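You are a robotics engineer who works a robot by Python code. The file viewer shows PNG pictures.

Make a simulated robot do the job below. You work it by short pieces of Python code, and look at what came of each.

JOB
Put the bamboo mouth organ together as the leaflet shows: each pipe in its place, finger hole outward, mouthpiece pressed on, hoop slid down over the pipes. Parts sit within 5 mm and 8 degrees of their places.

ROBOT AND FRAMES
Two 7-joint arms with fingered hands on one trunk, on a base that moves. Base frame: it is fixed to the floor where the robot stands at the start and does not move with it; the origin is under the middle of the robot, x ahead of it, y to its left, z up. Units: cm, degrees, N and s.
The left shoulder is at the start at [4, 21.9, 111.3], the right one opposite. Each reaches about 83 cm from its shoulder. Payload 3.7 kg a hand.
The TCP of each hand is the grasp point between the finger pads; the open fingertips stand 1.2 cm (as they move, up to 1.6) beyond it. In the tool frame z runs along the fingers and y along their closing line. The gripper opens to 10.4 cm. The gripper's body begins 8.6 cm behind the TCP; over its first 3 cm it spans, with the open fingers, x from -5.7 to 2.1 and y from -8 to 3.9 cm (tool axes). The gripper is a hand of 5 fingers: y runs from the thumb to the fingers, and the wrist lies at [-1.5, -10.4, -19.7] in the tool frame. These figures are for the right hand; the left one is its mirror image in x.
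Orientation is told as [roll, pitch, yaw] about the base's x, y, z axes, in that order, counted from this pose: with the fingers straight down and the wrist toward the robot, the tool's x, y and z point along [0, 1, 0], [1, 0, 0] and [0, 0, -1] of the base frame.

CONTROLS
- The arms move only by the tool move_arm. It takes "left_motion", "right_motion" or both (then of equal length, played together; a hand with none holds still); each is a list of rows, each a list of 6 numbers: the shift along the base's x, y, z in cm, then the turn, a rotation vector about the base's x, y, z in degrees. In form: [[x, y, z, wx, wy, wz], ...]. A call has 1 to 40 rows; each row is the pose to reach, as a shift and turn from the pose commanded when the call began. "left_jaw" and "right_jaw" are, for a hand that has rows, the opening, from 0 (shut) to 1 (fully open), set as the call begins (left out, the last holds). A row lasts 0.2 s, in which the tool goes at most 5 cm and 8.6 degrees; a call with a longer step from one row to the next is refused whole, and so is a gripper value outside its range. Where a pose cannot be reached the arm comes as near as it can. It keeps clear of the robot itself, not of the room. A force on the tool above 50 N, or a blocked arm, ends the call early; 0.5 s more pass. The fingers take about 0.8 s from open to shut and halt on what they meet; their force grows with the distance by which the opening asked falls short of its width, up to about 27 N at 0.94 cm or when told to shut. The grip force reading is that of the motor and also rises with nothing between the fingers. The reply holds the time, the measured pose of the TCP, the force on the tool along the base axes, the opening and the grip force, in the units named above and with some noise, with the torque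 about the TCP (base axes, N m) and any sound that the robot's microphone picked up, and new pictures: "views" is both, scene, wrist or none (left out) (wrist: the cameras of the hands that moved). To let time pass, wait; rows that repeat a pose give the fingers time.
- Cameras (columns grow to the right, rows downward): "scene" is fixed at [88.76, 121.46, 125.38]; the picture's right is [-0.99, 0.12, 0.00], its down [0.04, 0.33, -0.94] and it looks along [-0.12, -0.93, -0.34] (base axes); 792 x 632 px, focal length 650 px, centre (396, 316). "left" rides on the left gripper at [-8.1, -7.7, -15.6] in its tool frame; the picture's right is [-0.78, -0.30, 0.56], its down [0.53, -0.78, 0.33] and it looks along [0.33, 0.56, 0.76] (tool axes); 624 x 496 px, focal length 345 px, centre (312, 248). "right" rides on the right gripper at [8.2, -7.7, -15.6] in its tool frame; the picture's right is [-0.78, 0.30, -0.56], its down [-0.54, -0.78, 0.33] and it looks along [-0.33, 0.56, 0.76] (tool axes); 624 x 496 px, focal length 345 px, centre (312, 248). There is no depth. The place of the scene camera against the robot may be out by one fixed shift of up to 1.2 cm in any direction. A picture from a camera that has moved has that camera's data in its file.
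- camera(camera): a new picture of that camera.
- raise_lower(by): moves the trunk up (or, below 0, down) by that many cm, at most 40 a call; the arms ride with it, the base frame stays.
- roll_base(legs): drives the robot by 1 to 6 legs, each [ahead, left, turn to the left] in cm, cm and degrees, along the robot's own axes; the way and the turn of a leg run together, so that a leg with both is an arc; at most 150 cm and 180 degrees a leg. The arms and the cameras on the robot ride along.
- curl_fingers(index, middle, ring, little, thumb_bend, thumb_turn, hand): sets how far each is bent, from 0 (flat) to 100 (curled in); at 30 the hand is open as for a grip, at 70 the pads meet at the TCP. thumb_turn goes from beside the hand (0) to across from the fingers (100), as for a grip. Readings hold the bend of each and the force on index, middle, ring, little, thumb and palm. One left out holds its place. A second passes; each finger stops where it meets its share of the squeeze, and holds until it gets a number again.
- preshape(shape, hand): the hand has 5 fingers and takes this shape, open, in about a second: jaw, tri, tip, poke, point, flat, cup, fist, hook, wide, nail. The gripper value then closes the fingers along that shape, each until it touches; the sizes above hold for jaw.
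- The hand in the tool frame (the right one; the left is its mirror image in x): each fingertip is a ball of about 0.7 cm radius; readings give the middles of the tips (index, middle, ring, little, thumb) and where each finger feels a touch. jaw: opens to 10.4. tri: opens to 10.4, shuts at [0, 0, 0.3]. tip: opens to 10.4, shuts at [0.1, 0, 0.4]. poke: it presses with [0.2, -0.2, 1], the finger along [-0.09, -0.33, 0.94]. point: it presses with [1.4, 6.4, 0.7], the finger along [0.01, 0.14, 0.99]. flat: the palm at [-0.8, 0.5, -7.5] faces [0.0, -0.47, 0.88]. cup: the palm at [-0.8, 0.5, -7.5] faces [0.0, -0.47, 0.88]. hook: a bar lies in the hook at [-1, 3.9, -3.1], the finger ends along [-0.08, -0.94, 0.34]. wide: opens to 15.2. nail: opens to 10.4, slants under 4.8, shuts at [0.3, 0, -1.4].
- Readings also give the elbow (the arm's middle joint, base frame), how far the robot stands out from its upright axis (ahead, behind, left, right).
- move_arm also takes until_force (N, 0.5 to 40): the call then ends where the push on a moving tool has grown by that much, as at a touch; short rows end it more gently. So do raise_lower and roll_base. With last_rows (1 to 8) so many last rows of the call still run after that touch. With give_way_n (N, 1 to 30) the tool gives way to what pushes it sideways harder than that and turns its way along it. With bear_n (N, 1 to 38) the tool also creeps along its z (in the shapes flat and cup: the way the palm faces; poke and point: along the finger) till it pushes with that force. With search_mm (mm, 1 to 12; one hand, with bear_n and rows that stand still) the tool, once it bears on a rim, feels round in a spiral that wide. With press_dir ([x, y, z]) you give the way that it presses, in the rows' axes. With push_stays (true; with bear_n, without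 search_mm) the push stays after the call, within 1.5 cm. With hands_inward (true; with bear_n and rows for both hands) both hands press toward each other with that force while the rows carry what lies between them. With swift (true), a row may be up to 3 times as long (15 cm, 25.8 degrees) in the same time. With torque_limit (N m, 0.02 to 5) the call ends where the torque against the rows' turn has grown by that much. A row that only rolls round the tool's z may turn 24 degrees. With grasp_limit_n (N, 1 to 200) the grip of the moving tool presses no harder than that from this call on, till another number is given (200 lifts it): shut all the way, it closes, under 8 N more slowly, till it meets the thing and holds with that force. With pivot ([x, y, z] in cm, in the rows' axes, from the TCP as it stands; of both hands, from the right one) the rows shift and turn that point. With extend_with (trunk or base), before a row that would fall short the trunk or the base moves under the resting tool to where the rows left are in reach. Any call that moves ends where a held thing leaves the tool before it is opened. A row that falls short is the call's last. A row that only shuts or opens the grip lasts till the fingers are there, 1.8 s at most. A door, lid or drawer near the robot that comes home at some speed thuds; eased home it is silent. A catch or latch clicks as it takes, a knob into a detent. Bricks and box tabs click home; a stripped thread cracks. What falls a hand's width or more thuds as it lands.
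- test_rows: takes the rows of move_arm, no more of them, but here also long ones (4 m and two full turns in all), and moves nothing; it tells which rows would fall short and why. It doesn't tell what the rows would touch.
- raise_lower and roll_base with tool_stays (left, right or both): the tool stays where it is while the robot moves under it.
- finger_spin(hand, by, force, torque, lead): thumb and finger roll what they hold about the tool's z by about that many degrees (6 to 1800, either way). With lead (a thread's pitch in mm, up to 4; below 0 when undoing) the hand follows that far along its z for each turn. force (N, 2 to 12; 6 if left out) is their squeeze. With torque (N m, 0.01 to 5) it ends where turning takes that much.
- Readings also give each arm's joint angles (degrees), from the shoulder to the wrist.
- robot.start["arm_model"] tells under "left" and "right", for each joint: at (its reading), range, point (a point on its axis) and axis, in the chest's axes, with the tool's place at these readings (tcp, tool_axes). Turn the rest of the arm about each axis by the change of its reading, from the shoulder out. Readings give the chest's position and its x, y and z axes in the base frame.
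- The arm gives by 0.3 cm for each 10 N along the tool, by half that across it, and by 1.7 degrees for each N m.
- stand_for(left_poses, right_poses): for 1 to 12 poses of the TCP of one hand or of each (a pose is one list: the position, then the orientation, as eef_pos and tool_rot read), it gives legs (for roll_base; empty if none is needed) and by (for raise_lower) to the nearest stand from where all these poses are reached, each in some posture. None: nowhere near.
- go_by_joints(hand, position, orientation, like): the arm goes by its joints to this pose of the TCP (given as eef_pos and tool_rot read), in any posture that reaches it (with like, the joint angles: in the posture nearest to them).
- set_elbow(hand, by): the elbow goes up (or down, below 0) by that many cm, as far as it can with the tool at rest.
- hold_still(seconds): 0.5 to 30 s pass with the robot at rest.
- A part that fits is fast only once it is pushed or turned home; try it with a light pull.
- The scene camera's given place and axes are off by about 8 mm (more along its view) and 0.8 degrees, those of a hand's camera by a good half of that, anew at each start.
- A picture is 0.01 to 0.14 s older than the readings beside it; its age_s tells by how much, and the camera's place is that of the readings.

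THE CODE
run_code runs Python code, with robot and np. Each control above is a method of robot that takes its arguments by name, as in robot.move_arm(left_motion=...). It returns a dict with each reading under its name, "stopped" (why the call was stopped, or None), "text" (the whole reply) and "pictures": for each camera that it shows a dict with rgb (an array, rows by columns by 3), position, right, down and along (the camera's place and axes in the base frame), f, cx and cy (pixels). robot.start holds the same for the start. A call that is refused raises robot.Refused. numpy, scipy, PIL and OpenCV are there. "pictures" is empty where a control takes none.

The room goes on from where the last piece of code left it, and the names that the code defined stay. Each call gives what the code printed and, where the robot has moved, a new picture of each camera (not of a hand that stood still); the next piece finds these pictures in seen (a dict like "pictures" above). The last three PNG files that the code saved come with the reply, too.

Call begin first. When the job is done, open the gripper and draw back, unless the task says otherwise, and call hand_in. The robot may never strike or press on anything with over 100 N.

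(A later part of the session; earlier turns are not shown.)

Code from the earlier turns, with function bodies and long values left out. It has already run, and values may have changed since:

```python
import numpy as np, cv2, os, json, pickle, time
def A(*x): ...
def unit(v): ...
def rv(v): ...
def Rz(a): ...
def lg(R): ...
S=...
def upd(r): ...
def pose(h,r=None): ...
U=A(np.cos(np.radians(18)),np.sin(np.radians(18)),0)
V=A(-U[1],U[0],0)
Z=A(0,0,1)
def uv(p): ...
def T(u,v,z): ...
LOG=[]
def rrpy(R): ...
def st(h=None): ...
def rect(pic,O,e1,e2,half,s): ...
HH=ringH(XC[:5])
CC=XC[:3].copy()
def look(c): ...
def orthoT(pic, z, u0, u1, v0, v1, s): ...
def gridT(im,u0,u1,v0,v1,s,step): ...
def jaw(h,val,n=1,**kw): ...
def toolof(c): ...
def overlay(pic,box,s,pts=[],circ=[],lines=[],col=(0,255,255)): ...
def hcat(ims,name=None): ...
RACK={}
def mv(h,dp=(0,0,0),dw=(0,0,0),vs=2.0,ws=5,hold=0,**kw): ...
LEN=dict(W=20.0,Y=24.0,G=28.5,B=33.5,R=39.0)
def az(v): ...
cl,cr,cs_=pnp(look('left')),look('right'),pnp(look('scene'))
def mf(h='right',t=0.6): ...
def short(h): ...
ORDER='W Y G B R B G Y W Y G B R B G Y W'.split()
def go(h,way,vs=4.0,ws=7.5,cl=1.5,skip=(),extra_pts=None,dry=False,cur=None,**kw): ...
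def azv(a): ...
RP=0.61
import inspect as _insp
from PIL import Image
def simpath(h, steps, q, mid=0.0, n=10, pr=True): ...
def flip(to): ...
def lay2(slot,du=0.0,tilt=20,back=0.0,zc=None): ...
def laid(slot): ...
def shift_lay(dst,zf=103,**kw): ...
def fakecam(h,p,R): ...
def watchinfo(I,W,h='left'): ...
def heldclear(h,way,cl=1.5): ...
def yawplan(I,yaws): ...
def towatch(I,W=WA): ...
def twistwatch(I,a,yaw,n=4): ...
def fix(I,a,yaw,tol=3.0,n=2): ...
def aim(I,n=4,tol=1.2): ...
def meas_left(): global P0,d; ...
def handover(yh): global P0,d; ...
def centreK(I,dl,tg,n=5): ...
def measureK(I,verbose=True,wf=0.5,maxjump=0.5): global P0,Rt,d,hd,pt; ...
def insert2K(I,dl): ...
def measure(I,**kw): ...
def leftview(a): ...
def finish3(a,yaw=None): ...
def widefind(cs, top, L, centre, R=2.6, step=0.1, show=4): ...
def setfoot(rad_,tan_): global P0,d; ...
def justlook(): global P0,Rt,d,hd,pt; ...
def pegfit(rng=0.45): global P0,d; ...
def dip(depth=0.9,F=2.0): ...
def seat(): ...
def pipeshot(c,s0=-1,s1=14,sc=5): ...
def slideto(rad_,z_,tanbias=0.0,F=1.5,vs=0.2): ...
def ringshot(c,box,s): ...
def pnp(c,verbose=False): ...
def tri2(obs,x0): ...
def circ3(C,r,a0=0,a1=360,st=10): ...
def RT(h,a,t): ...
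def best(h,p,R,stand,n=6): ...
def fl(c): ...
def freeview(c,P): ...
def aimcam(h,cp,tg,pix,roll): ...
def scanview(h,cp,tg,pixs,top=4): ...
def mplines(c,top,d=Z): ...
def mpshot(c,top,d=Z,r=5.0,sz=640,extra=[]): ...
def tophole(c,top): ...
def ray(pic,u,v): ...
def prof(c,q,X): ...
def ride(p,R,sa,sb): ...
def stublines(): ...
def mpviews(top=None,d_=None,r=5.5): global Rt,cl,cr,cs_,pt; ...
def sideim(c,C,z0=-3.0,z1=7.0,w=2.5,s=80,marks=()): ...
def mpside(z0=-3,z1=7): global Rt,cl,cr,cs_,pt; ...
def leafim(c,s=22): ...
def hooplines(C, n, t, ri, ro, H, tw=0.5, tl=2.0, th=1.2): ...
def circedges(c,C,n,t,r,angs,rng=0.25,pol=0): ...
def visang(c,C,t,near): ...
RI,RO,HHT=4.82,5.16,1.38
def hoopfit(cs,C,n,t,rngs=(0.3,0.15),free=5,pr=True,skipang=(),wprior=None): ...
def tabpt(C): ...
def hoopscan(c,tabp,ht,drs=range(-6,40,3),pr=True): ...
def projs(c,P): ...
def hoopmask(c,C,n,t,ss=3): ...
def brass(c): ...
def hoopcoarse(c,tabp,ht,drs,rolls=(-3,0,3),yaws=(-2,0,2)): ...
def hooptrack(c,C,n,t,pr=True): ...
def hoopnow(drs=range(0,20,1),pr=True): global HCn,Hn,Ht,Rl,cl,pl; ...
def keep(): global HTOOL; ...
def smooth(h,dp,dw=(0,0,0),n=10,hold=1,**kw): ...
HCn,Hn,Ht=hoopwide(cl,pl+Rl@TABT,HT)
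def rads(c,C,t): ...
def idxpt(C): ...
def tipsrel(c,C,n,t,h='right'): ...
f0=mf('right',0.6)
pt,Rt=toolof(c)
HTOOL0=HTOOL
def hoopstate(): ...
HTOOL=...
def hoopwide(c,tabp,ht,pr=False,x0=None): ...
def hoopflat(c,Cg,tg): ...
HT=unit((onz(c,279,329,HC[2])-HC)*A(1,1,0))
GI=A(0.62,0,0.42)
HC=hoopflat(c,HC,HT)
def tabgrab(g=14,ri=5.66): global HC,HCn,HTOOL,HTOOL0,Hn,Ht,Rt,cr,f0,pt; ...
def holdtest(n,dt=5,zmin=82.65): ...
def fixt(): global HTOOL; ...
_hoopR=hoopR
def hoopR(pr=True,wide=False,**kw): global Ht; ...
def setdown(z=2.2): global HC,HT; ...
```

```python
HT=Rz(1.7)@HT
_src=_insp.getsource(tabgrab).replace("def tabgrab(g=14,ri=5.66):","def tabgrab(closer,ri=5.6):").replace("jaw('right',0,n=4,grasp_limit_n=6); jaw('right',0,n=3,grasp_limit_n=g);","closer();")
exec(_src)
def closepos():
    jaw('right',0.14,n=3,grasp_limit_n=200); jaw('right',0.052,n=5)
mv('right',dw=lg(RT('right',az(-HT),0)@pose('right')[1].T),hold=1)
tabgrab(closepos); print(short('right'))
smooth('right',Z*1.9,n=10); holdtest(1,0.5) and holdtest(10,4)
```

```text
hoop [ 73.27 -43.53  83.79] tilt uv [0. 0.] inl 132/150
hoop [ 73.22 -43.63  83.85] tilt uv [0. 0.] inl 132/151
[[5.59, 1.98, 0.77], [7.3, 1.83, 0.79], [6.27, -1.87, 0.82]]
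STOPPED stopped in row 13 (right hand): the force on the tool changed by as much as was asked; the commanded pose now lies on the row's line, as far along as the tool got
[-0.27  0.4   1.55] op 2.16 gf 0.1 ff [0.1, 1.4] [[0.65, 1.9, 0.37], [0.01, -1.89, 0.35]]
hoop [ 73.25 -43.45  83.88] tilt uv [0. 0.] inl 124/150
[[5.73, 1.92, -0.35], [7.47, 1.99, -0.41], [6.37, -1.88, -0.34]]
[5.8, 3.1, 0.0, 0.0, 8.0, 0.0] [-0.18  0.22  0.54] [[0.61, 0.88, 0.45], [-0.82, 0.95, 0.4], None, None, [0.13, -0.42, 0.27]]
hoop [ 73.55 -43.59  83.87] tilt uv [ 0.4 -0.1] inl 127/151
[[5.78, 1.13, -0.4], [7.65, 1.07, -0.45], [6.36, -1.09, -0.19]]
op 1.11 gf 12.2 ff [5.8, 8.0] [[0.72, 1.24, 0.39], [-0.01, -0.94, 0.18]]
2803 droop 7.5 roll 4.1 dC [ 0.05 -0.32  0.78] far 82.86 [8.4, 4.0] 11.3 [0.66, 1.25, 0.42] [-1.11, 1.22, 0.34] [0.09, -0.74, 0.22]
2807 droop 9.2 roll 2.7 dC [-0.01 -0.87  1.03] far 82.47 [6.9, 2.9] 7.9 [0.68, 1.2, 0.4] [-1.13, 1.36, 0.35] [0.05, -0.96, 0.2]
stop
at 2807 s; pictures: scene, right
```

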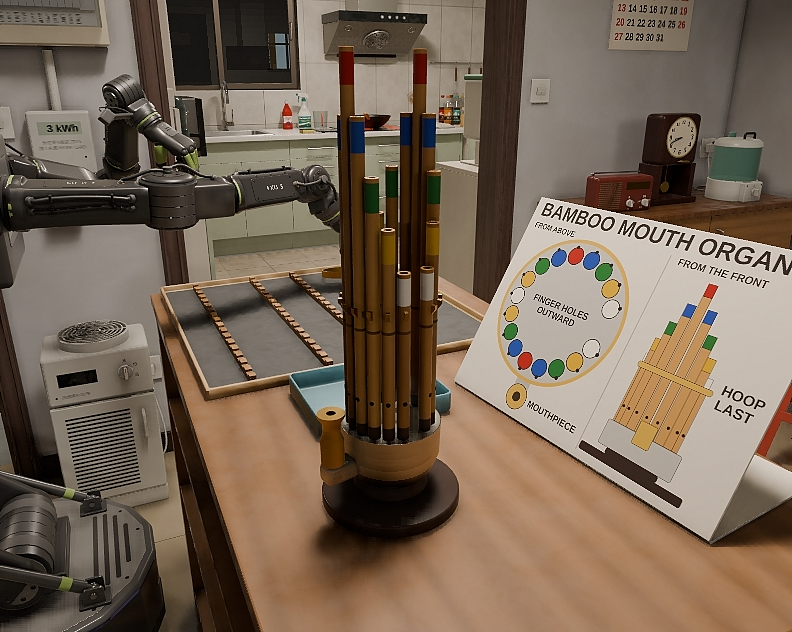

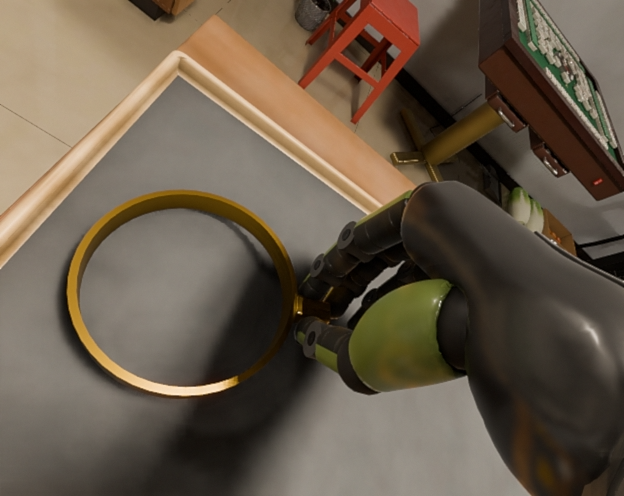

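```python
setdown()
def closeF(g=14):
    jaw('right',0,n=4,grasp_limit_n=6); jaw('right',0,n=3,grasp_limit_n=g)
def hoopTCP(a,zb,HT_=None):
    # tool pose that puts the hoop level, centred on the chest, bottom at zb, tab at azimuth a
    C_,n_,t_=HT_ or HTOOL; M=np.c_[t_,np.cross(n_,t_),n_]; W_=np.c_[azv(a),np.cross(Z,azv(a)),Z]; R=W_@M.T
    return A(CC[0],CC[1],zb+HHT)-R@C_,R
dr=np.radians(4.5); HTm=(A(6.37,0,0.45),A(np.sin(dr),0,-np.cos(dr)),A(-np.cos(dr),0,-np.sin(dr)))
JAWP=[(0.03,-1.2,0.3,0.85),(0.1,-2.3,-1.7,0.92),(0.6,1.0,0.4,0.78),(0.75,2.3,-1.1,0.85),(1.1,3.7,-3.2,0.95),(0.3,-3.6,-5,1.2),(0.8,-3.2,-8,1.9),(1.2,3.3,-7.8,1.2),(-1.5,0,-10.5,3.4),(-1.5,-3.5,-12.5,3.8),(8.6,-8.3,-16.5,2.3),(5,-9,-17.5,1.5)]
for a in (-45,-55,-65,-76,-90):
    out=[]
    for X in JAWP:
        m=99
        for zb in np.arange(105,128,1.0):
            p,R=hoopTCP(a,zb,HTm); P=p+R@A(*X[:3]); m=min(m,min(np.hypot(max(np.linalg.norm((P-HH[i])[:2])-RP,0),max(P[2]-(CC[2]-3+LEN[ORDER[i]]),0)) for i in range(17))-X[3])
        out.append(round(float(m),1))
    print(a,np.round(rrpy(R)),out)
```

```text
STOPPED stopped in row 15 (right hand): the force on the tool changed by as much as was asked; the commanded pose now lies on the row's line, as far along as the tool got
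hoop [ 74.75 -43.51  83.87] tilt uv [0. 0.] inl 143/149
-45 [ 4.  0. 45.] [0.9, 1.3, 0.4, 0.7, 1.1, 3.0, 2.3, 0.8, 1.5, 3.4, 1.9, 5.0]
-55 [ 4.  0. 35.] [1.0, 1.7, 0.5, 0.6, 1.1, 2.7, 2.2, 0.9, 2.1, 4.0, 1.6, 4.4]
-65 [ 4.  0. 25.] [1.5, 1.4, 0.4, 0.7, 1.1, 2.1, 1.7, 1.3, 2.7, 3.3, 1.6, 4.0]
-76 [ 4. -0. 14.] [1.0, 1.2, 0.6, 0.6, 1.1, 1.7, 1.2, 1.5, 3.5, 2.6, 1.4, 3.7]
-90 [4. 0. 0.] [0.9, 1.3, 0.8, 0.9, 1.3, 1.5, 0.9, 2.0, 2.6, 1.9, 1.5, 3.4]
at 2815 s; pictures: scene, right, a.png
```

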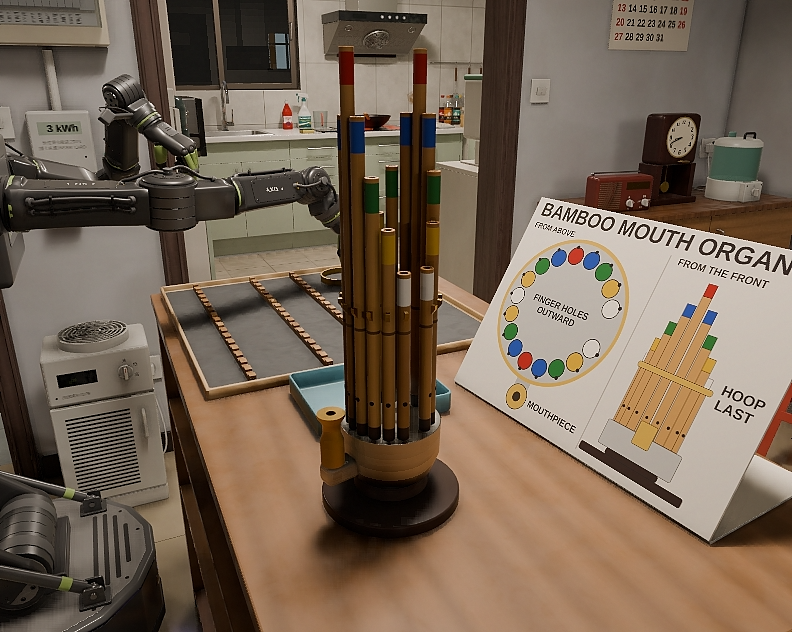

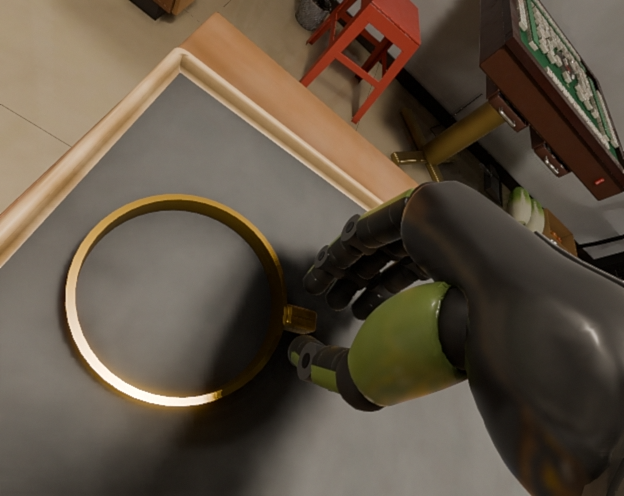

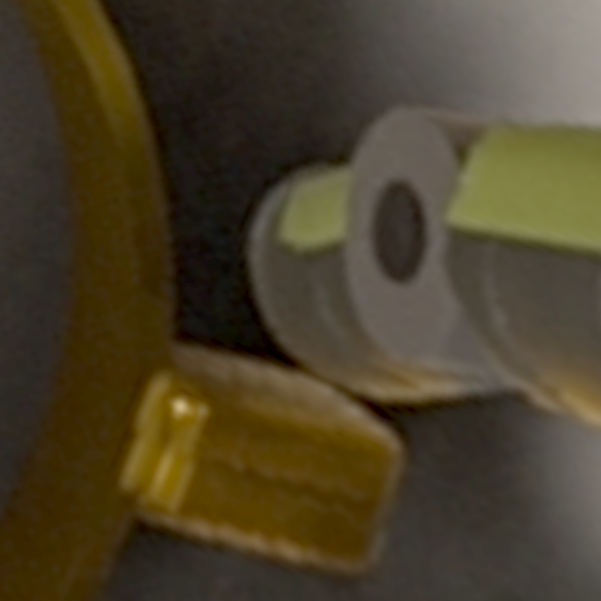

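```python
HT=Rz(14.3)@HT; print(az(HT))
PIV=A(0.0,-0.08,0.35)
def hoopscore(c,L,C_,n_,t_,mask=None):
    b=np.cross(n_,t_); a=np.radians(np.arange(25,336,4)); D_=np.cos(a)[:,None]*t_+np.sin(a)[:,None]*b; v=c['position']-C_; v=v-n_*(v@n_)
    def S_(r,h=0):
        q=projs(c,C_+r*D_+h*n_)-0.5; return cv2.remap(L,q[None,:,0].astype(np.float32),q[None,:,1].astype(np.float32),cv2.INTER_LINEAR)[0]
    fr=D_@v; mid=np.minimum(S_(RI+0.09),S_(RO-0.09)); wi=(fr<RI-1.5); wo=(fr>RO+0.8)
    s=np.clip(mid-S_(RI-0.09),-1,2)*wi+np.clip(mid-S_(RO+0.09),-1,2)*wo+0.4*np.clip(abs(S_(RO-0.08)-S_(RO+0.08)),0,2)*(~wo)+0.4*np.clip(abs(S_(RI+0.08)-S_(RI-0.08)),0,2)*(~wi)
    return s.sum()
def hooptool(c,H0,span=(6,5,4),pr=True):
    p_,R_=toolof(c); L=np.sqrt(c['rgb'][...,0].astype(np.float32)+5); C0,n0,t0=H0; b0=np.cross(n0,t0)
    def mk(x):
        Q=rv(n0*x[0]+b0*x[1]+t0*x[2]); return p_+R_@(PIV+Q@(C0-PIV)+t0*0.1*x[3]),R_@Q@n0,R_@Q@t0
    f=lambda x:-hoopscore(c,L,*mk(x))
    g=sorted([(f(A(y,dd,r_,s_)),y,dd,r_,s_) for y in np.arange(-span[0],span[0]+.1,1.0) for dd in np.arange(-span[1],span[1]+.1,1.25) for r_ in np.arange(-span[2],span[2]+.1,2.0) for s_ in (-1.2,0,1.2)])[0]
    C_,n_,t_=hoopfit([c],*mk(A(*g[1:])),rngs=(0.13,0.1,0.08),pr=pr)
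    C2=R_.T@(C_-p_); n2=R_.T@n_; v=PIV-C2; t2=unit(v-n2*(v@n2))
    if pr: print('  score %.0f'%-g[0],np.round(g[1:],1),'centre in tool',C2.round(2),'droop %.1f roll %.1f'%(np.degrees(n2[0]),np.degrees(n2[1])))
    return C2,n2,t2
import time as _t
tests=[c for c in LOG[-60:] if c['cam']=='right' and 2711<=c['st']['t']<=2781][::3]
for c in tests:
    t0_=_t.time(); hooptool(c,HTm); print('   %.2fs'%(_t.time()-t0_),c['st']['t'])
q=A(S['last']['right_joint angles']); p0,Ra=pose('right'); s0=(147,-49.2,179.3,107.5); s1=(147,4,180,107.5); s2=(147,4,180,122.8)
RA=RT('right',104,4.5); pA=T(95,-36.8,89.5); pB=pA+V*53.2; pC=pB+Z*15.3; pT,RTT=hoopTCP(-76,128.2,HTm); pD=A(pC[0],pC[1],pT[2]+1.5); pF,_=hoopTCP(-76,105,HTm)
qq=simpath('right',[(s0,p0,Ra),(s0,T(75,-37,89.5),RA),(s0,pA,RA),(s1,pB,RA),(s2,pC,RA),(s2,pD,RA),(s2,pT+Z*1.5,RTT),(s2,pF,RTT)],q)
```

```text
-76.45562911264047
hoop [ 73.15 -43.17  85.8 ] tilt uv [-1.5 -3.8] inl 135/153
  score 166 [ 0.   1.2 -2.   0. ] centre in tool [6.38 0.05 0.46] droop 4.0 roll 1.2
   1.32s 2711.4
hoop [ 73.17 -43.14  85.62] tilt uv [-0.6 -5.5] inl 125/150
  score 170 [ 0.  -1.2  0.   0. ] centre in tool [6.35 0.04 0.64] droop 5.7 roll 0.2
   1.40s 2726.4
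hoop [ 73.27 -43.12  85.65] tilt uv [-1.3 -5.2] inl 129/152
  score 166 [ 1.  -1.2  0.   0. ] centre in tool [ 6.32 -0.07  0.61] droop 5.5 roll 0.9
   1.36s 2741.4
hoop [ 73.47 -43.12  85.72] tilt uv [-0.8 -4.6] inl 126/150
  score 166 [ 2.  -1.2  0.   0. ] centre in tool [ 6.32 -0.27  0.54] droop 4.8 roll 0.4
   1.32s 2756.4
hoop [ 73.5  -43.22  85.61] tilt uv [-0.4 -5.5] inl 126/149
  score 168 [ 3.  0. -2.  0.] centre in tool [ 6.41 -0.31  0.65] droop 5.7 roll -0.0
   1.40s 2771.4
[147. -49. 179. 108.] [ 75. -37.  90.] [ 4. -0. 14.] [ 88.  12. -78.  37.  77. -58.  11.] e 0.00 an 0.0 worst 26
[147. -49. 179. 108.] [ 95. -37.  90.] [ 4. -0. 14.] [ 86.  44. -83. 108.  63. -69.  54.] e 0.00 an 0.0 worst 36
[147.   4. 180. 108.] [95. 16. 90.] [ 4. -0. 14.] [ 86.  45. -82. 108.  63. -69.  55.] e 0.00 an 0.0 worst 36
[147.   4. 180. 123.] [ 95.  16. 105.] [ 4. -0. 14.] [ 86.  45. -82. 108.  63. -69.  55.] e 0.00 an 0.0 worst 36
[147.   4. 180. 123.] [ 95.  16. 131.] [ 4. -0. 14.] [113.  34. -71.  85.  86. -92.  41.] e 0.00 an 0.0 worst 23
[147.   4. 180. 123.] [ 96.  39. 131.] [ 4. -0. 14.] [112.  57. -67.  77.  91. -96.  11.] e 0.00 an 0.0 worst 19
[147.   4. 180. 123.] [ 96.  39. 106.] [ 4. -0. 14.] [ 83.  74. -76. 101.  84. -61.  16.] e 0.00 an 0.0 worst 22
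at 2815 s; pictures: none, as the robot has not moved
```

```python
Rh=RT('right',az(-HT),-1.0)
go('right',[(HC+HT*5.7-Rh@GI+Z*1.5,Rh)],vs=0.6,ws=2,cl=-1.5); mf('right',0.5)
c=look('right'); HC=hoopflat(c,HC,HT); im=rect(c,HC+HT*6.2,HT,np.cross(Z,HT),2.5,120); Image.fromarray((255*(im/255.)**0.6).astype(np.uint8)).save('a.png'); print(tipsrel(c,HC,Z,HT)); st('right')
```

```text
hoop [ 74.79 -43.5   83.84] tilt uv [0. 0.] inl 125/149
[[5.75, 1.71, 1.47], [7.52, 1.64, 1.51], [6.38, -2.07, 1.46]]
right uv [ 73.4  -37.3   85.74] rpy [-1.3 -0.1 13.8] F [ 0.7 -0.3  0.6] op 2.31 q [ 86   6 -80  28  73 -54   8] elb [112. -25. 106.]
at 2817 s; pictures: scene, right, a.png
```

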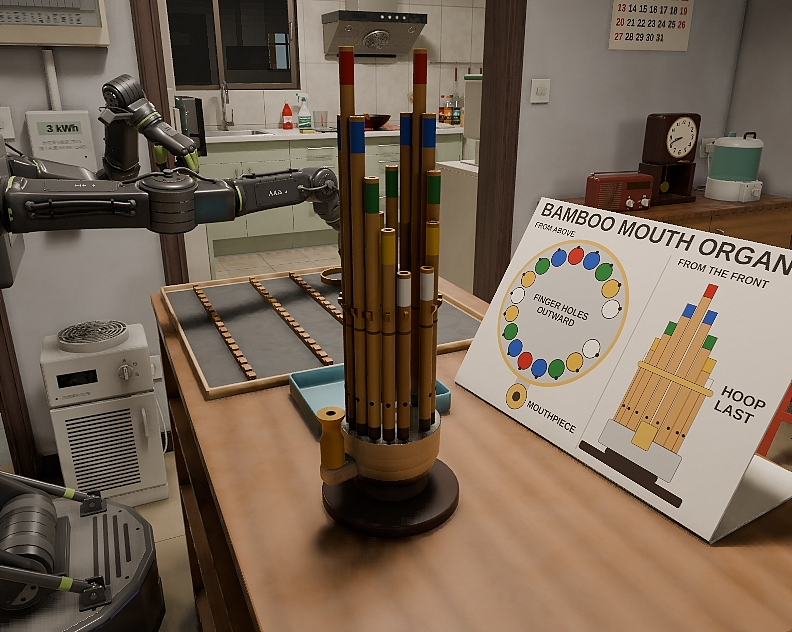

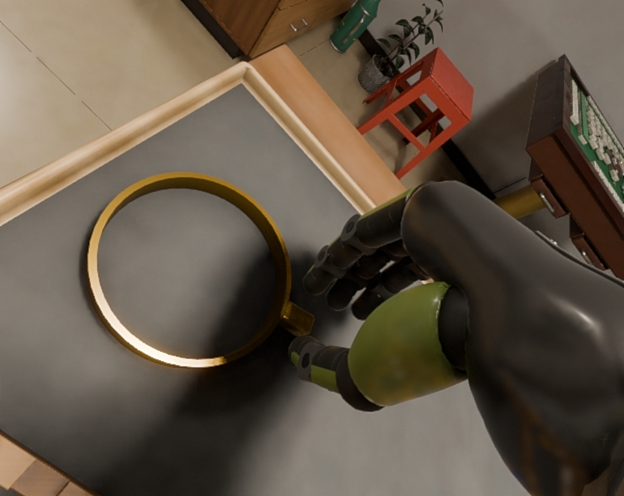

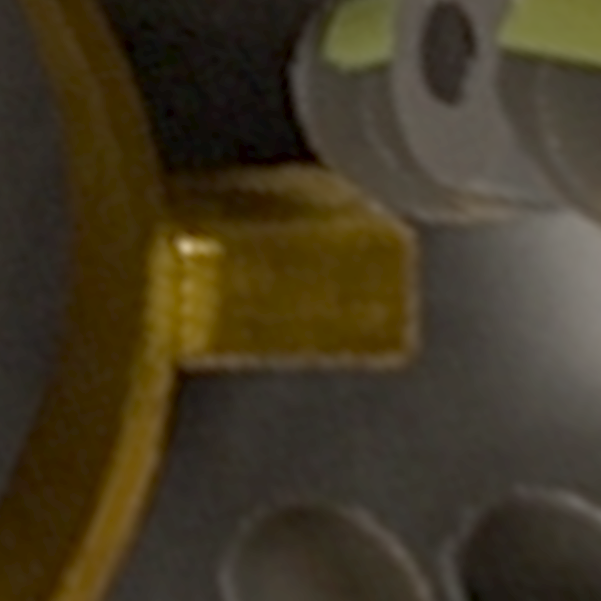

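```python
def closeF2():
    c=look('right'); tr=tipsrel(c,hoopflat(c,HC,HT),Z,HT); dlt=tr[0][0]-5.58
    if dlt>0.05: mv('right',-HT*(dlt+0.04)+Z*0.03,hold=2)
    closeF(14)
tabgrab(closeF2,ri=5.62); print(short('right'))
hcat([overlay(cr,(70,140,370,410),4,lines=hooplines(HCn,Hn,Ht,RI,RO,HHT,0.52,2.0,HHT))],'b.png')
smooth('right',Z*1.9,n=10); holdtest(1,0.5) and holdtest(2,4); print(S['last']['right_touch'],tipsrel(cr,HCn,Hn,Ht))
```

```text
hoop [ 74.8  -43.5   83.83] tilt uv [0. 0.] inl 124/149
hoop [ 74.74 -43.52  83.83] tilt uv [0. 0.] inl 128/150
[[5.55, 1.94, 0.73], [7.32, 1.87, 0.77], [6.19, -1.84, 0.72]]
STOPPED stopped in row 13 (right hand): the force on the tool changed by as much as was asked; the commanded pose now lies on the row's line, as far along as the tool got
[-0.11 -0.18  0.98] op 2.29 gf 0.1 ff [0.1, 0.0] [[0.62, 1.77, 0.38], [-0.03, -1.91, 0.44]]
hoop [ 74.78 -43.37  83.85] tilt uv [0. 0.] inl 125/151
[[5.61, 1.67, -0.39], [7.41, 1.69, -0.39], [6.27, -2.01, -0.44]]
hoop [ 74.78 -43.37  83.85] tilt uv [0. 0.] inl 125/151
[5.8, 4.1, 0.0, 0.1, 9.4, 0.1] [0.12 0.54 0.81] [[0.73, 0.58, 0.59], [-0.88, 0.44, 0.36], None, None, [0.03, -0.65, 0.33]]
hoop [ 74.93 -43.47  83.84] tilt uv [0.3 0. ] inl 128/150
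[[5.88, 0.82, -0.48], [7.58, 0.57, -0.38], [6.34, -1.49, -0.33]]
op 0.69 gf 9.6 ff [5.8, 9.4] [[0.54, 1.0, 0.45], [-0.01, -1.29, 0.32]]
2829 droop 4.8 roll 3.3 dC [ 0.08 -0.21  0.57] far 83.26 [6.7, 6.6] 12.5 [0.54, 1.0, 0.45] [-1.12, 0.87, 0.47] [-0.01, -1.27, 0.29]
2833 droop 8.4 roll 2.9 dC [ 0.05 -1.59  0.9 ] far 82.68 [10.3, 6.5] 11.3 [0.71, 1.02, 0.45] [-1.18, 0.59, 0.32] [-0.01, -1.07, 0.37]
2837 droop 8.6 roll 2.7 dC [ 0.12 -1.46  0.94] far 82.61 [11.0, 4.2] 11.6 [0.71, 1.02, 0.45] [-1.11, 0.53, 0.39] [0.06, -1.11, 0.39]
stop
[[0.54, 0.58, 0.37], [-0.53, 0.46, 0.62], None, None, [0.17, -0.58, 0.26]] [[6.18, 1.23, -0.33], [7.85, 0.37, -0.53], [6.37, -0.99, -0.44]]
at 2837 s; pictures: scene, right, b.png
```

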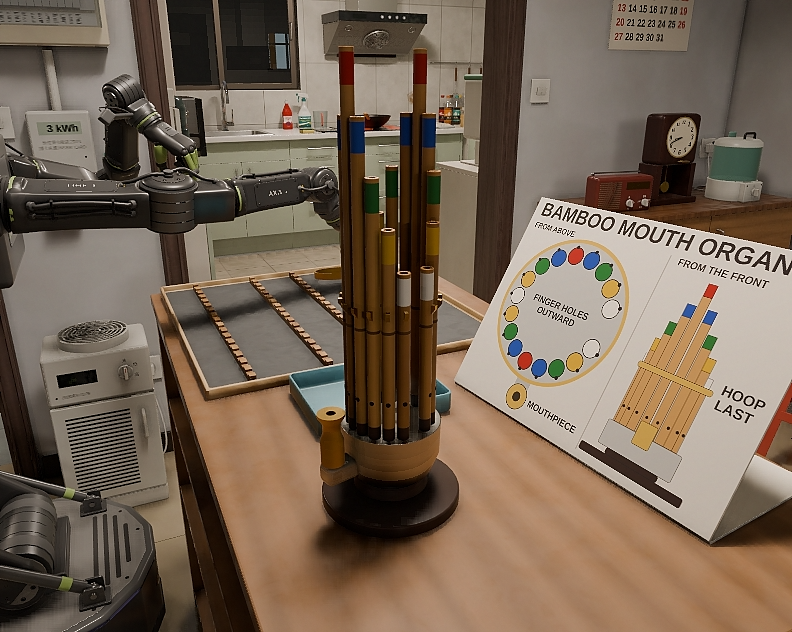

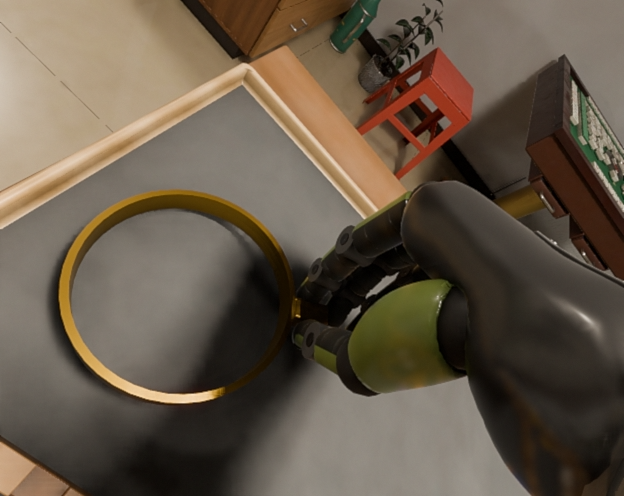

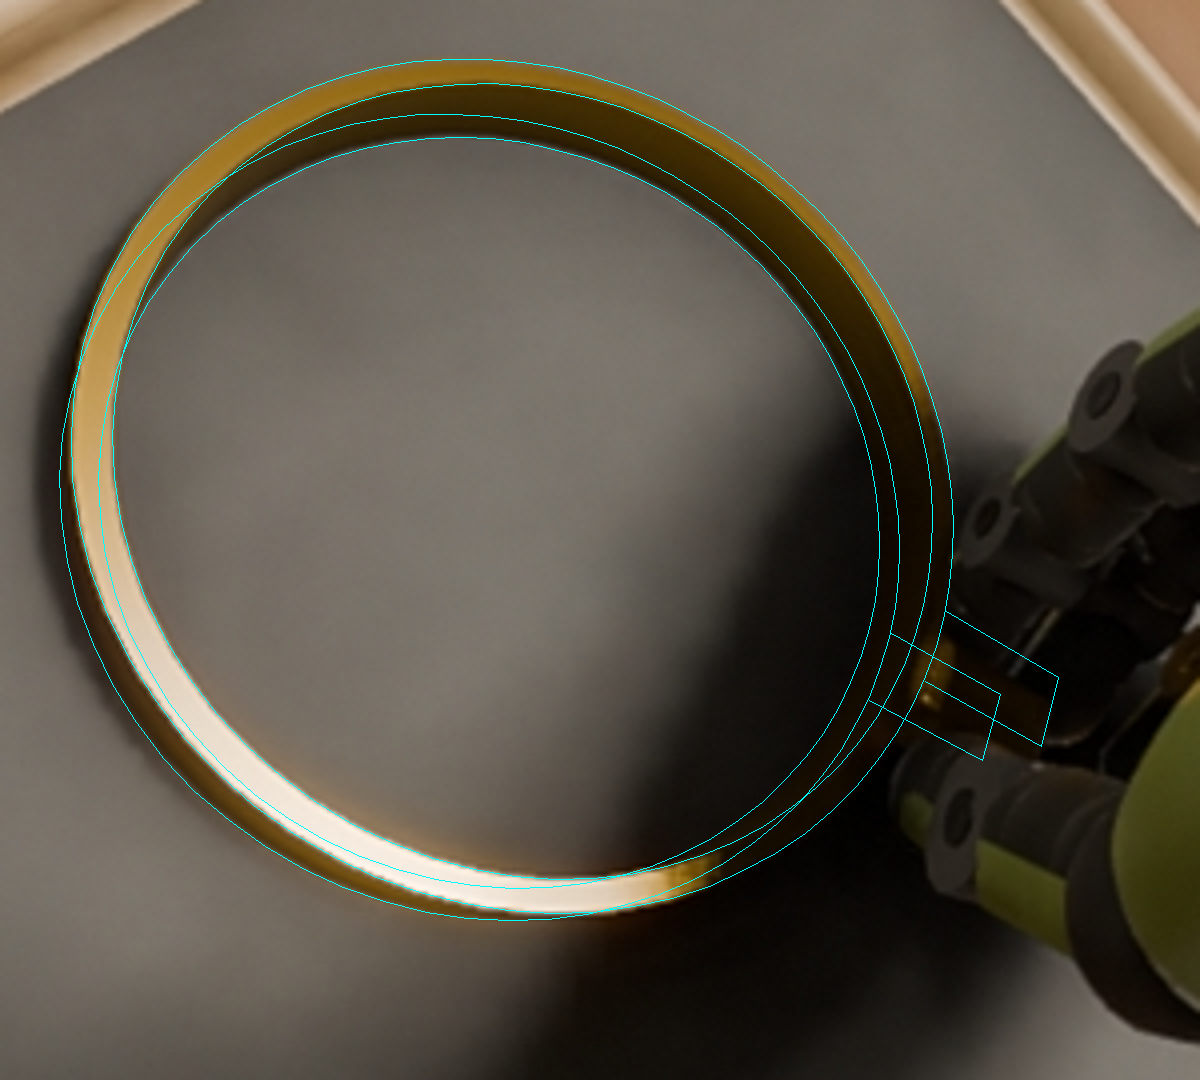

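```python
HT=unit(Ht*A(1,1,0)); setdown(); print(az(HT))
mv('right',Z*9+U*3,vs=1.5); mf('right',0.5); c=look('right'); HC=hoopflat(c,HC,HT)
im=rect(c,HC+HT*6.2,HT,np.cross(Z,HT),2.5,120); Image.fromarray((255*(im/255.)**0.6).astype(np.uint8)).save('a.png')
r=upd(robot.preshape(shape='tip',hand='right')); jaw('right',0.9,n=4,grasp_limit_n=6); print(S['last']['right_fingertips'],S['last']['right_bend'])
def curl(**kw):
    r=upd(robot.curl_fingers(hand='right',**kw)); print(kw,'->',r['right_fingertips'],r['right_bend'],r['right_finger forces'],r['right_opening'],r['right_shape'],r['stopped'] or ''); return r
curl(middle=0,ring=0); curl(index=22,thumb_bend=22); curl(index=30,thumb_bend=30); curl(index=24,thumb_bend=24)
```

```text
STOPPED stopped in row 15 (right hand): the force on the tool changed by as much as was asked; the commanded pose now lies on the row's line, as far along as the tool got
hoop [ 76.4  -43.26  83.84] tilt uv [0. 0.] inl 138/150
-63.895885232789425
hoop [ 76.31 -43.2   83.81] tilt uv [0. 0.] inl 133/142
[[0.08, 5.33, 0.35], [-0.92, -0.3, -4.67], [-2.42, -0.73, -5.51], [-3.76, -0.78, -6.21], [-0.01, -5.51, 0.37]] [33.0, 93.0, 95.0, 96.0, 33.0, 98.0]
{'middle': 0, 'ring': 0} -> [[-0.01, 5.39, 0.39], [-0.99, -0.14, -4.17], [-2.69, -0.66, -4.98], [-3.76, -0.78, -6.21], [-0.01, -5.51, 0.37]] [33.0, 89.0, 92.0, 96.0, 33.0, 98.0] [0.0, 0.1, 0.1, 0.1, 0.0, 0.0] 9.4 fingers 
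{'index': 22, 'thumb_bend': 22} -> [[0.7, 5.87, 0.27], [-0.97, 0.21, -3.23], [-2.59, -0.48, -4.22], [-3.76, -0.78, -6.21], [-0.07, -6.61, -0.07]] [29.0, 84.0, 87.0, 96.0, 26.0, 98.0] [0.0, 0.0, 0.0, 0.0, 0.0, 0.0] 11.01 fingers 
{'index': 30, 'thumb_bend': 30} -> [[0.56, 5.89, 0.3], [-1.07, 0.99, -2.52], [-2.58, 0.16, -3.34], [-3.57, -0.79, -6.21], [-0.08, -6.01, 0.11]] [30.0, 78.0, 82.0, 96.0, 21.0, 97.0] [0.0, 0.0, 0.0, 0.0, 0.0, 0.0] 10.34 fingers 
{'index': 24, 'thumb_bend': 24} -> [[0.56, 5.05, 0.48], [-0.98, 1.84, -1.86], [-2.69, 0.93, -2.5], [-3.57, -0.79, -6.21], [-0.08, -6.37, 0.03]] [34.0, 72.0, 77.0, 96.0, 18.0, 97.0] [0.0, 0.0, 0.1, 0.0, 0.0, 0.0] 10.05 fingers
at 2854 s; pictures: scene, right, a.png
```

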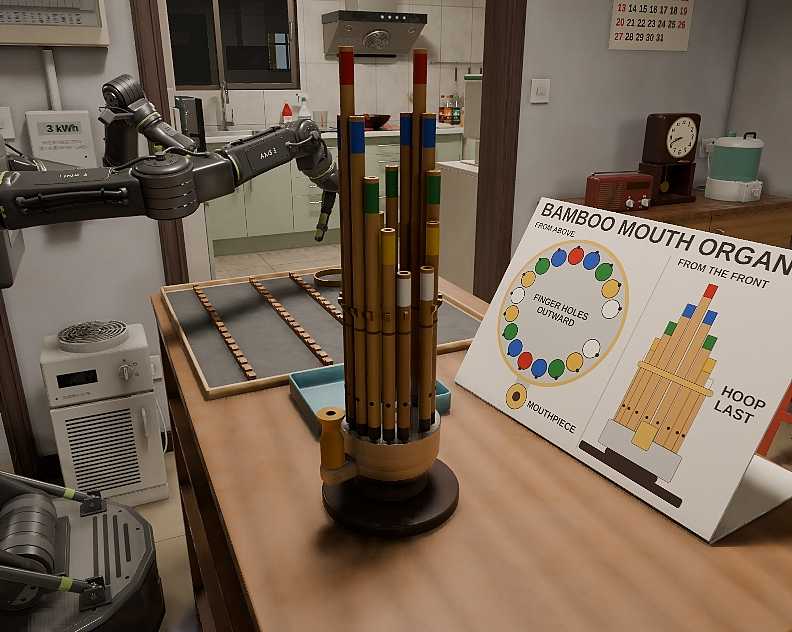

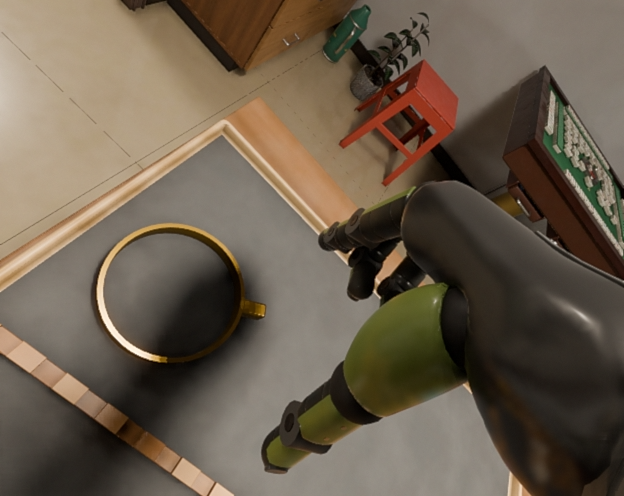

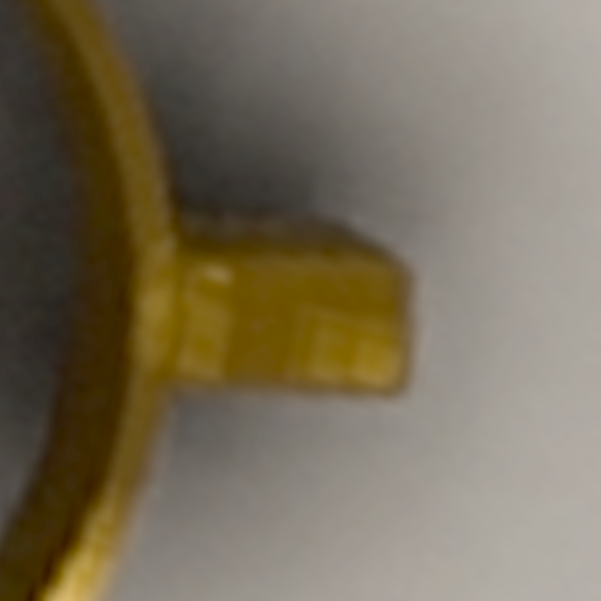

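```python
HT=Rz(1.6)@HT
for k in range(5):
    mf('right',3); r=S['last']; print(r['t'],r['right_fingertips'],r['right_bend'])
```

```text
2857.4 [[0.57, 5.57, 0.38], [-0.96, 4.81, -0.74], [-2.8, 3.47, -1.28], [-3.57, -0.79, -6.21], [-0.08, -6.37, 0.03]] [32.0, 40.0, 53.0, 96.0, 17.0, 98.0]
2860.4 [[0.67, 6.46, -0.04], [-1.08, 6.92, -0.83], [-2.91, 6.18, -1.17], [-3.57, -0.79, -6.21], [-0.08, -6.37, 0.03]] [26.0, 25.0, 30.0, 96.0, 11.0, 97.0]
2863.4 [[0.62, 6.63, -0.02], [-1.17, 7.05, -0.82], [-3.12, 6.88, -1.19], [-3.57, -0.79, -6.21], [-0.08, -6.37, 0.03]] [24.0, 24.0, 24.0, 96.0, 27.0, 98.0]
2866.4 [[0.62, 6.63, -0.02], [-1.17, 7.05, -0.82], [-3.06, 7.88, -1.4], [-3.57, -0.79, -6.21], [-0.07, -6.33, -0.03]] [24.0, 24.0, 16.0, 96.0, 15.0, 98.0]
2869.4 [[0.62, 6.63, -0.02], [-1.17, 7.05, -0.82], [-3.25, 8.68, -1.69], [-3.57, -0.79, -6.21], [-0.07, -6.33, -0.03]] [24.0, 24.0, 10.0, 96.0, 24.0, 98.0]
at 2869 s; pictures: scene, right
```

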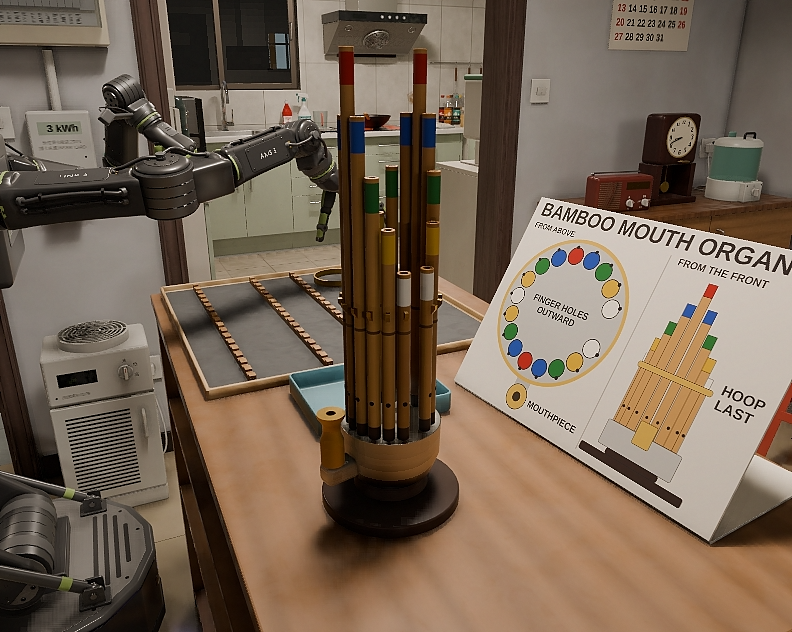

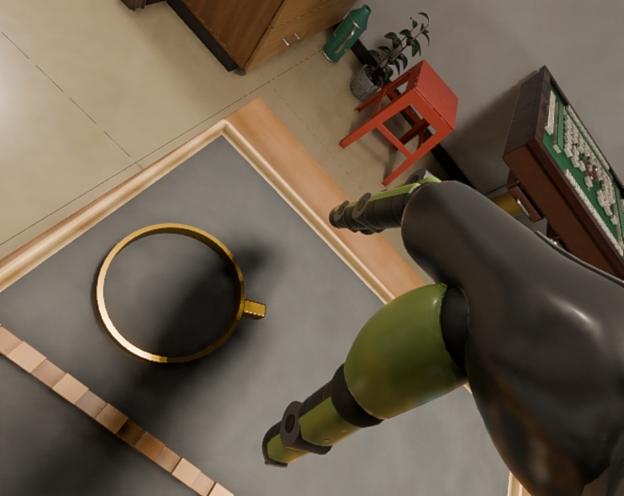

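```python
mv('right',Z*3,vs=1.5,grasp_limit_n=10)
curl(middle=0); mf('right',3); r=S['last']; print(r['right_fingertips'],r['right_bend'])
r=upd(robot.preshape(shape='flat',hand='right')); print('flat',r['right_fingertips'],r['right_bend'])
curl(index=25,thumb_bend=24,thumb_turn=100,little=100)
for k in range(3):
    mf('right',3); r=S['last']; print(r['t'],r['right_fingertips'],r['right_bend'])
```

```text
{'middle': 0} -> [[0.62, 6.63, -0.02], [-1.07, 8.32, -0.81], [-3.21, 9.63, -2.24], [-3.57, -0.79, -6.21], [-0.12, -6.32, -0.01]] [24.0, 16.0, 1.0, 96.0, 25.0, 98.0] [0.1, 0.1, 0.1, 0.0, 0.0, 0.0] 11.46 fingers 
[[0.62, 6.63, -0.02], [-1.16, 10.25, -1.56], [-3.21, 9.63, -2.24], [-3.57, -0.79, -6.21], [-0.1, -6.39, 0.01]] [24.0, 4.0, 1.0, 96.0, 21.0, 99.0]
flat [[1.27, 9.55, -2.27], [-1.05, 10.59, -1.92], [-3.28, 9.68, -2.42], [-5.67, 6.63, -2.71], [4.79, 5.23, -4.49]] [1.0, 0.0, 1.0, 13.0, 32.0, 12.0]
{'index': 25, 'thumb_bend': 24, 'thumb_turn': 100, 'little': 100} -> [[0.79, 8.23, -0.92], [-1.05, 10.59, -1.92], [-3.28, 9.68, -2.42], [-5.97, 5.63, -2.1], [7.59, 2.13, -3.67]] [13.0, 0.0, 1.0, 28.0, 34.0, 21.0] [0.1, 0.1, 0.0, 0.0, 0.0, 0.1] 8.03 fingers 
2879.8 [[0.51, 6.42, 0.06], [-1.05, 10.59, -1.92], [-3.28, 9.68, -2.42], [-5.39, 1.2, -1.45], [5.79, -6.27, -1.41]] [26.0, 0.0, 1.0, 66.0, 29.0, 59.0]
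2882.8 [[0.51, 6.42, 0.06], [-1.05, 10.59, -1.92], [-3.28, 9.68, -2.42], [-4.63, 0.58, -2.98], [0.12, -6.4, 0.02]] [26.0, 0.0, 1.0, 75.0, 13.0, 100.0]
2885.8 [[0.51, 6.42, 0.06], [-1.05, 10.59, -1.92], [-3.28, 9.68, -2.42], [-4.48, 0.79, -4.82], [-0.04, -6.51, -0.04]] [26.0, 0.0, 1.0, 81.0, 22.0, 98.0]
at 2886 s; pictures: scene, right
```

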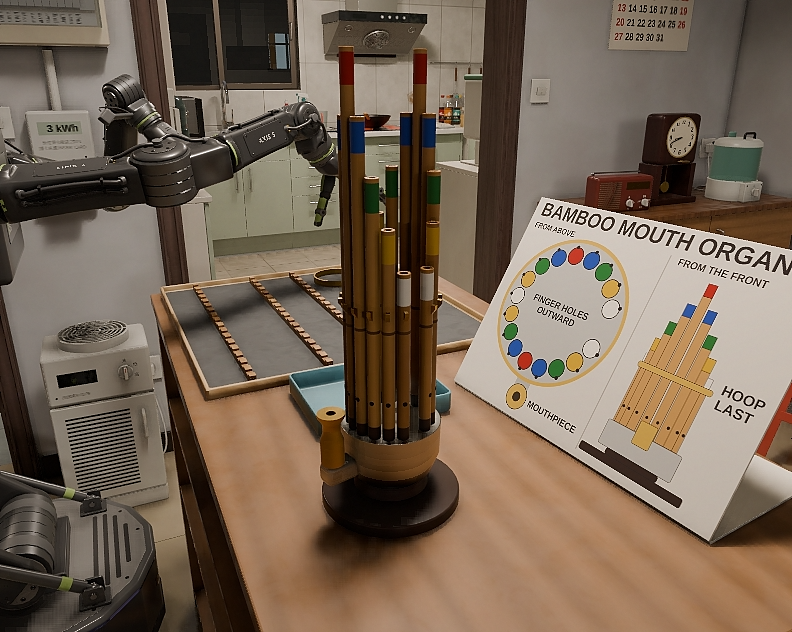

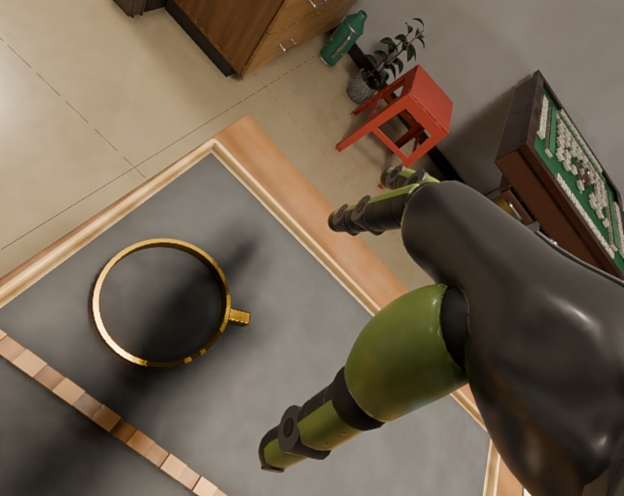

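```python
print(uv(RACK[11][0]),uv(RACK[11][1]))
c=look('right'); im=orthoT(c,84.3,56,92,-56,-24,26); 
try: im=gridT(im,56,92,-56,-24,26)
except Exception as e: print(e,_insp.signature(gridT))
(im if hasattr(im,'save') else Image.fromarray(im)).save('a.png')
curl(index=0,middle=26); mf('right',4); r=S['last']; print(r['right_fingertips'],r['right_bend'])
curl(middle=31,thumb_bend=31); mf('right',2); r=S['last']; print(r['right_fingertips'],r['right_bend'])
```

```text
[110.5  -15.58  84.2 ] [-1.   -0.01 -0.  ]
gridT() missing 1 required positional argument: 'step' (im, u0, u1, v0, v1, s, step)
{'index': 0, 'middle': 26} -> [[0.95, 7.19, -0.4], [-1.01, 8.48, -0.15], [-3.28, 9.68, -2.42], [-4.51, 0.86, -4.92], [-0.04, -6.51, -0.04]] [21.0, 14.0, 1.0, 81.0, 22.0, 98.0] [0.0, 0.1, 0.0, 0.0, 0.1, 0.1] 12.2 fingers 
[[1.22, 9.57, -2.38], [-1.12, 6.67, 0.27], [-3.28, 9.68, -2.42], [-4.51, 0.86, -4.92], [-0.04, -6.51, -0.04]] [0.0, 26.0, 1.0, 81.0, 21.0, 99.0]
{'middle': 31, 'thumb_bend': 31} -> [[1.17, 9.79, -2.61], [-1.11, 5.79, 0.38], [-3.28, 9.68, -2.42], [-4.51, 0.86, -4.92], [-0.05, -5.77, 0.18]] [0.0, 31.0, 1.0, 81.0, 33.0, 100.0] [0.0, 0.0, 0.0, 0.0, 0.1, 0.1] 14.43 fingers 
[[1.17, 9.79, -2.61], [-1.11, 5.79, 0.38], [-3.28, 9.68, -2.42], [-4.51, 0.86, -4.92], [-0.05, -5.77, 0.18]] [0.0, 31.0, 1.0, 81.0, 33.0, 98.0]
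at 2894 s; pictures: scene, right, a.png
```

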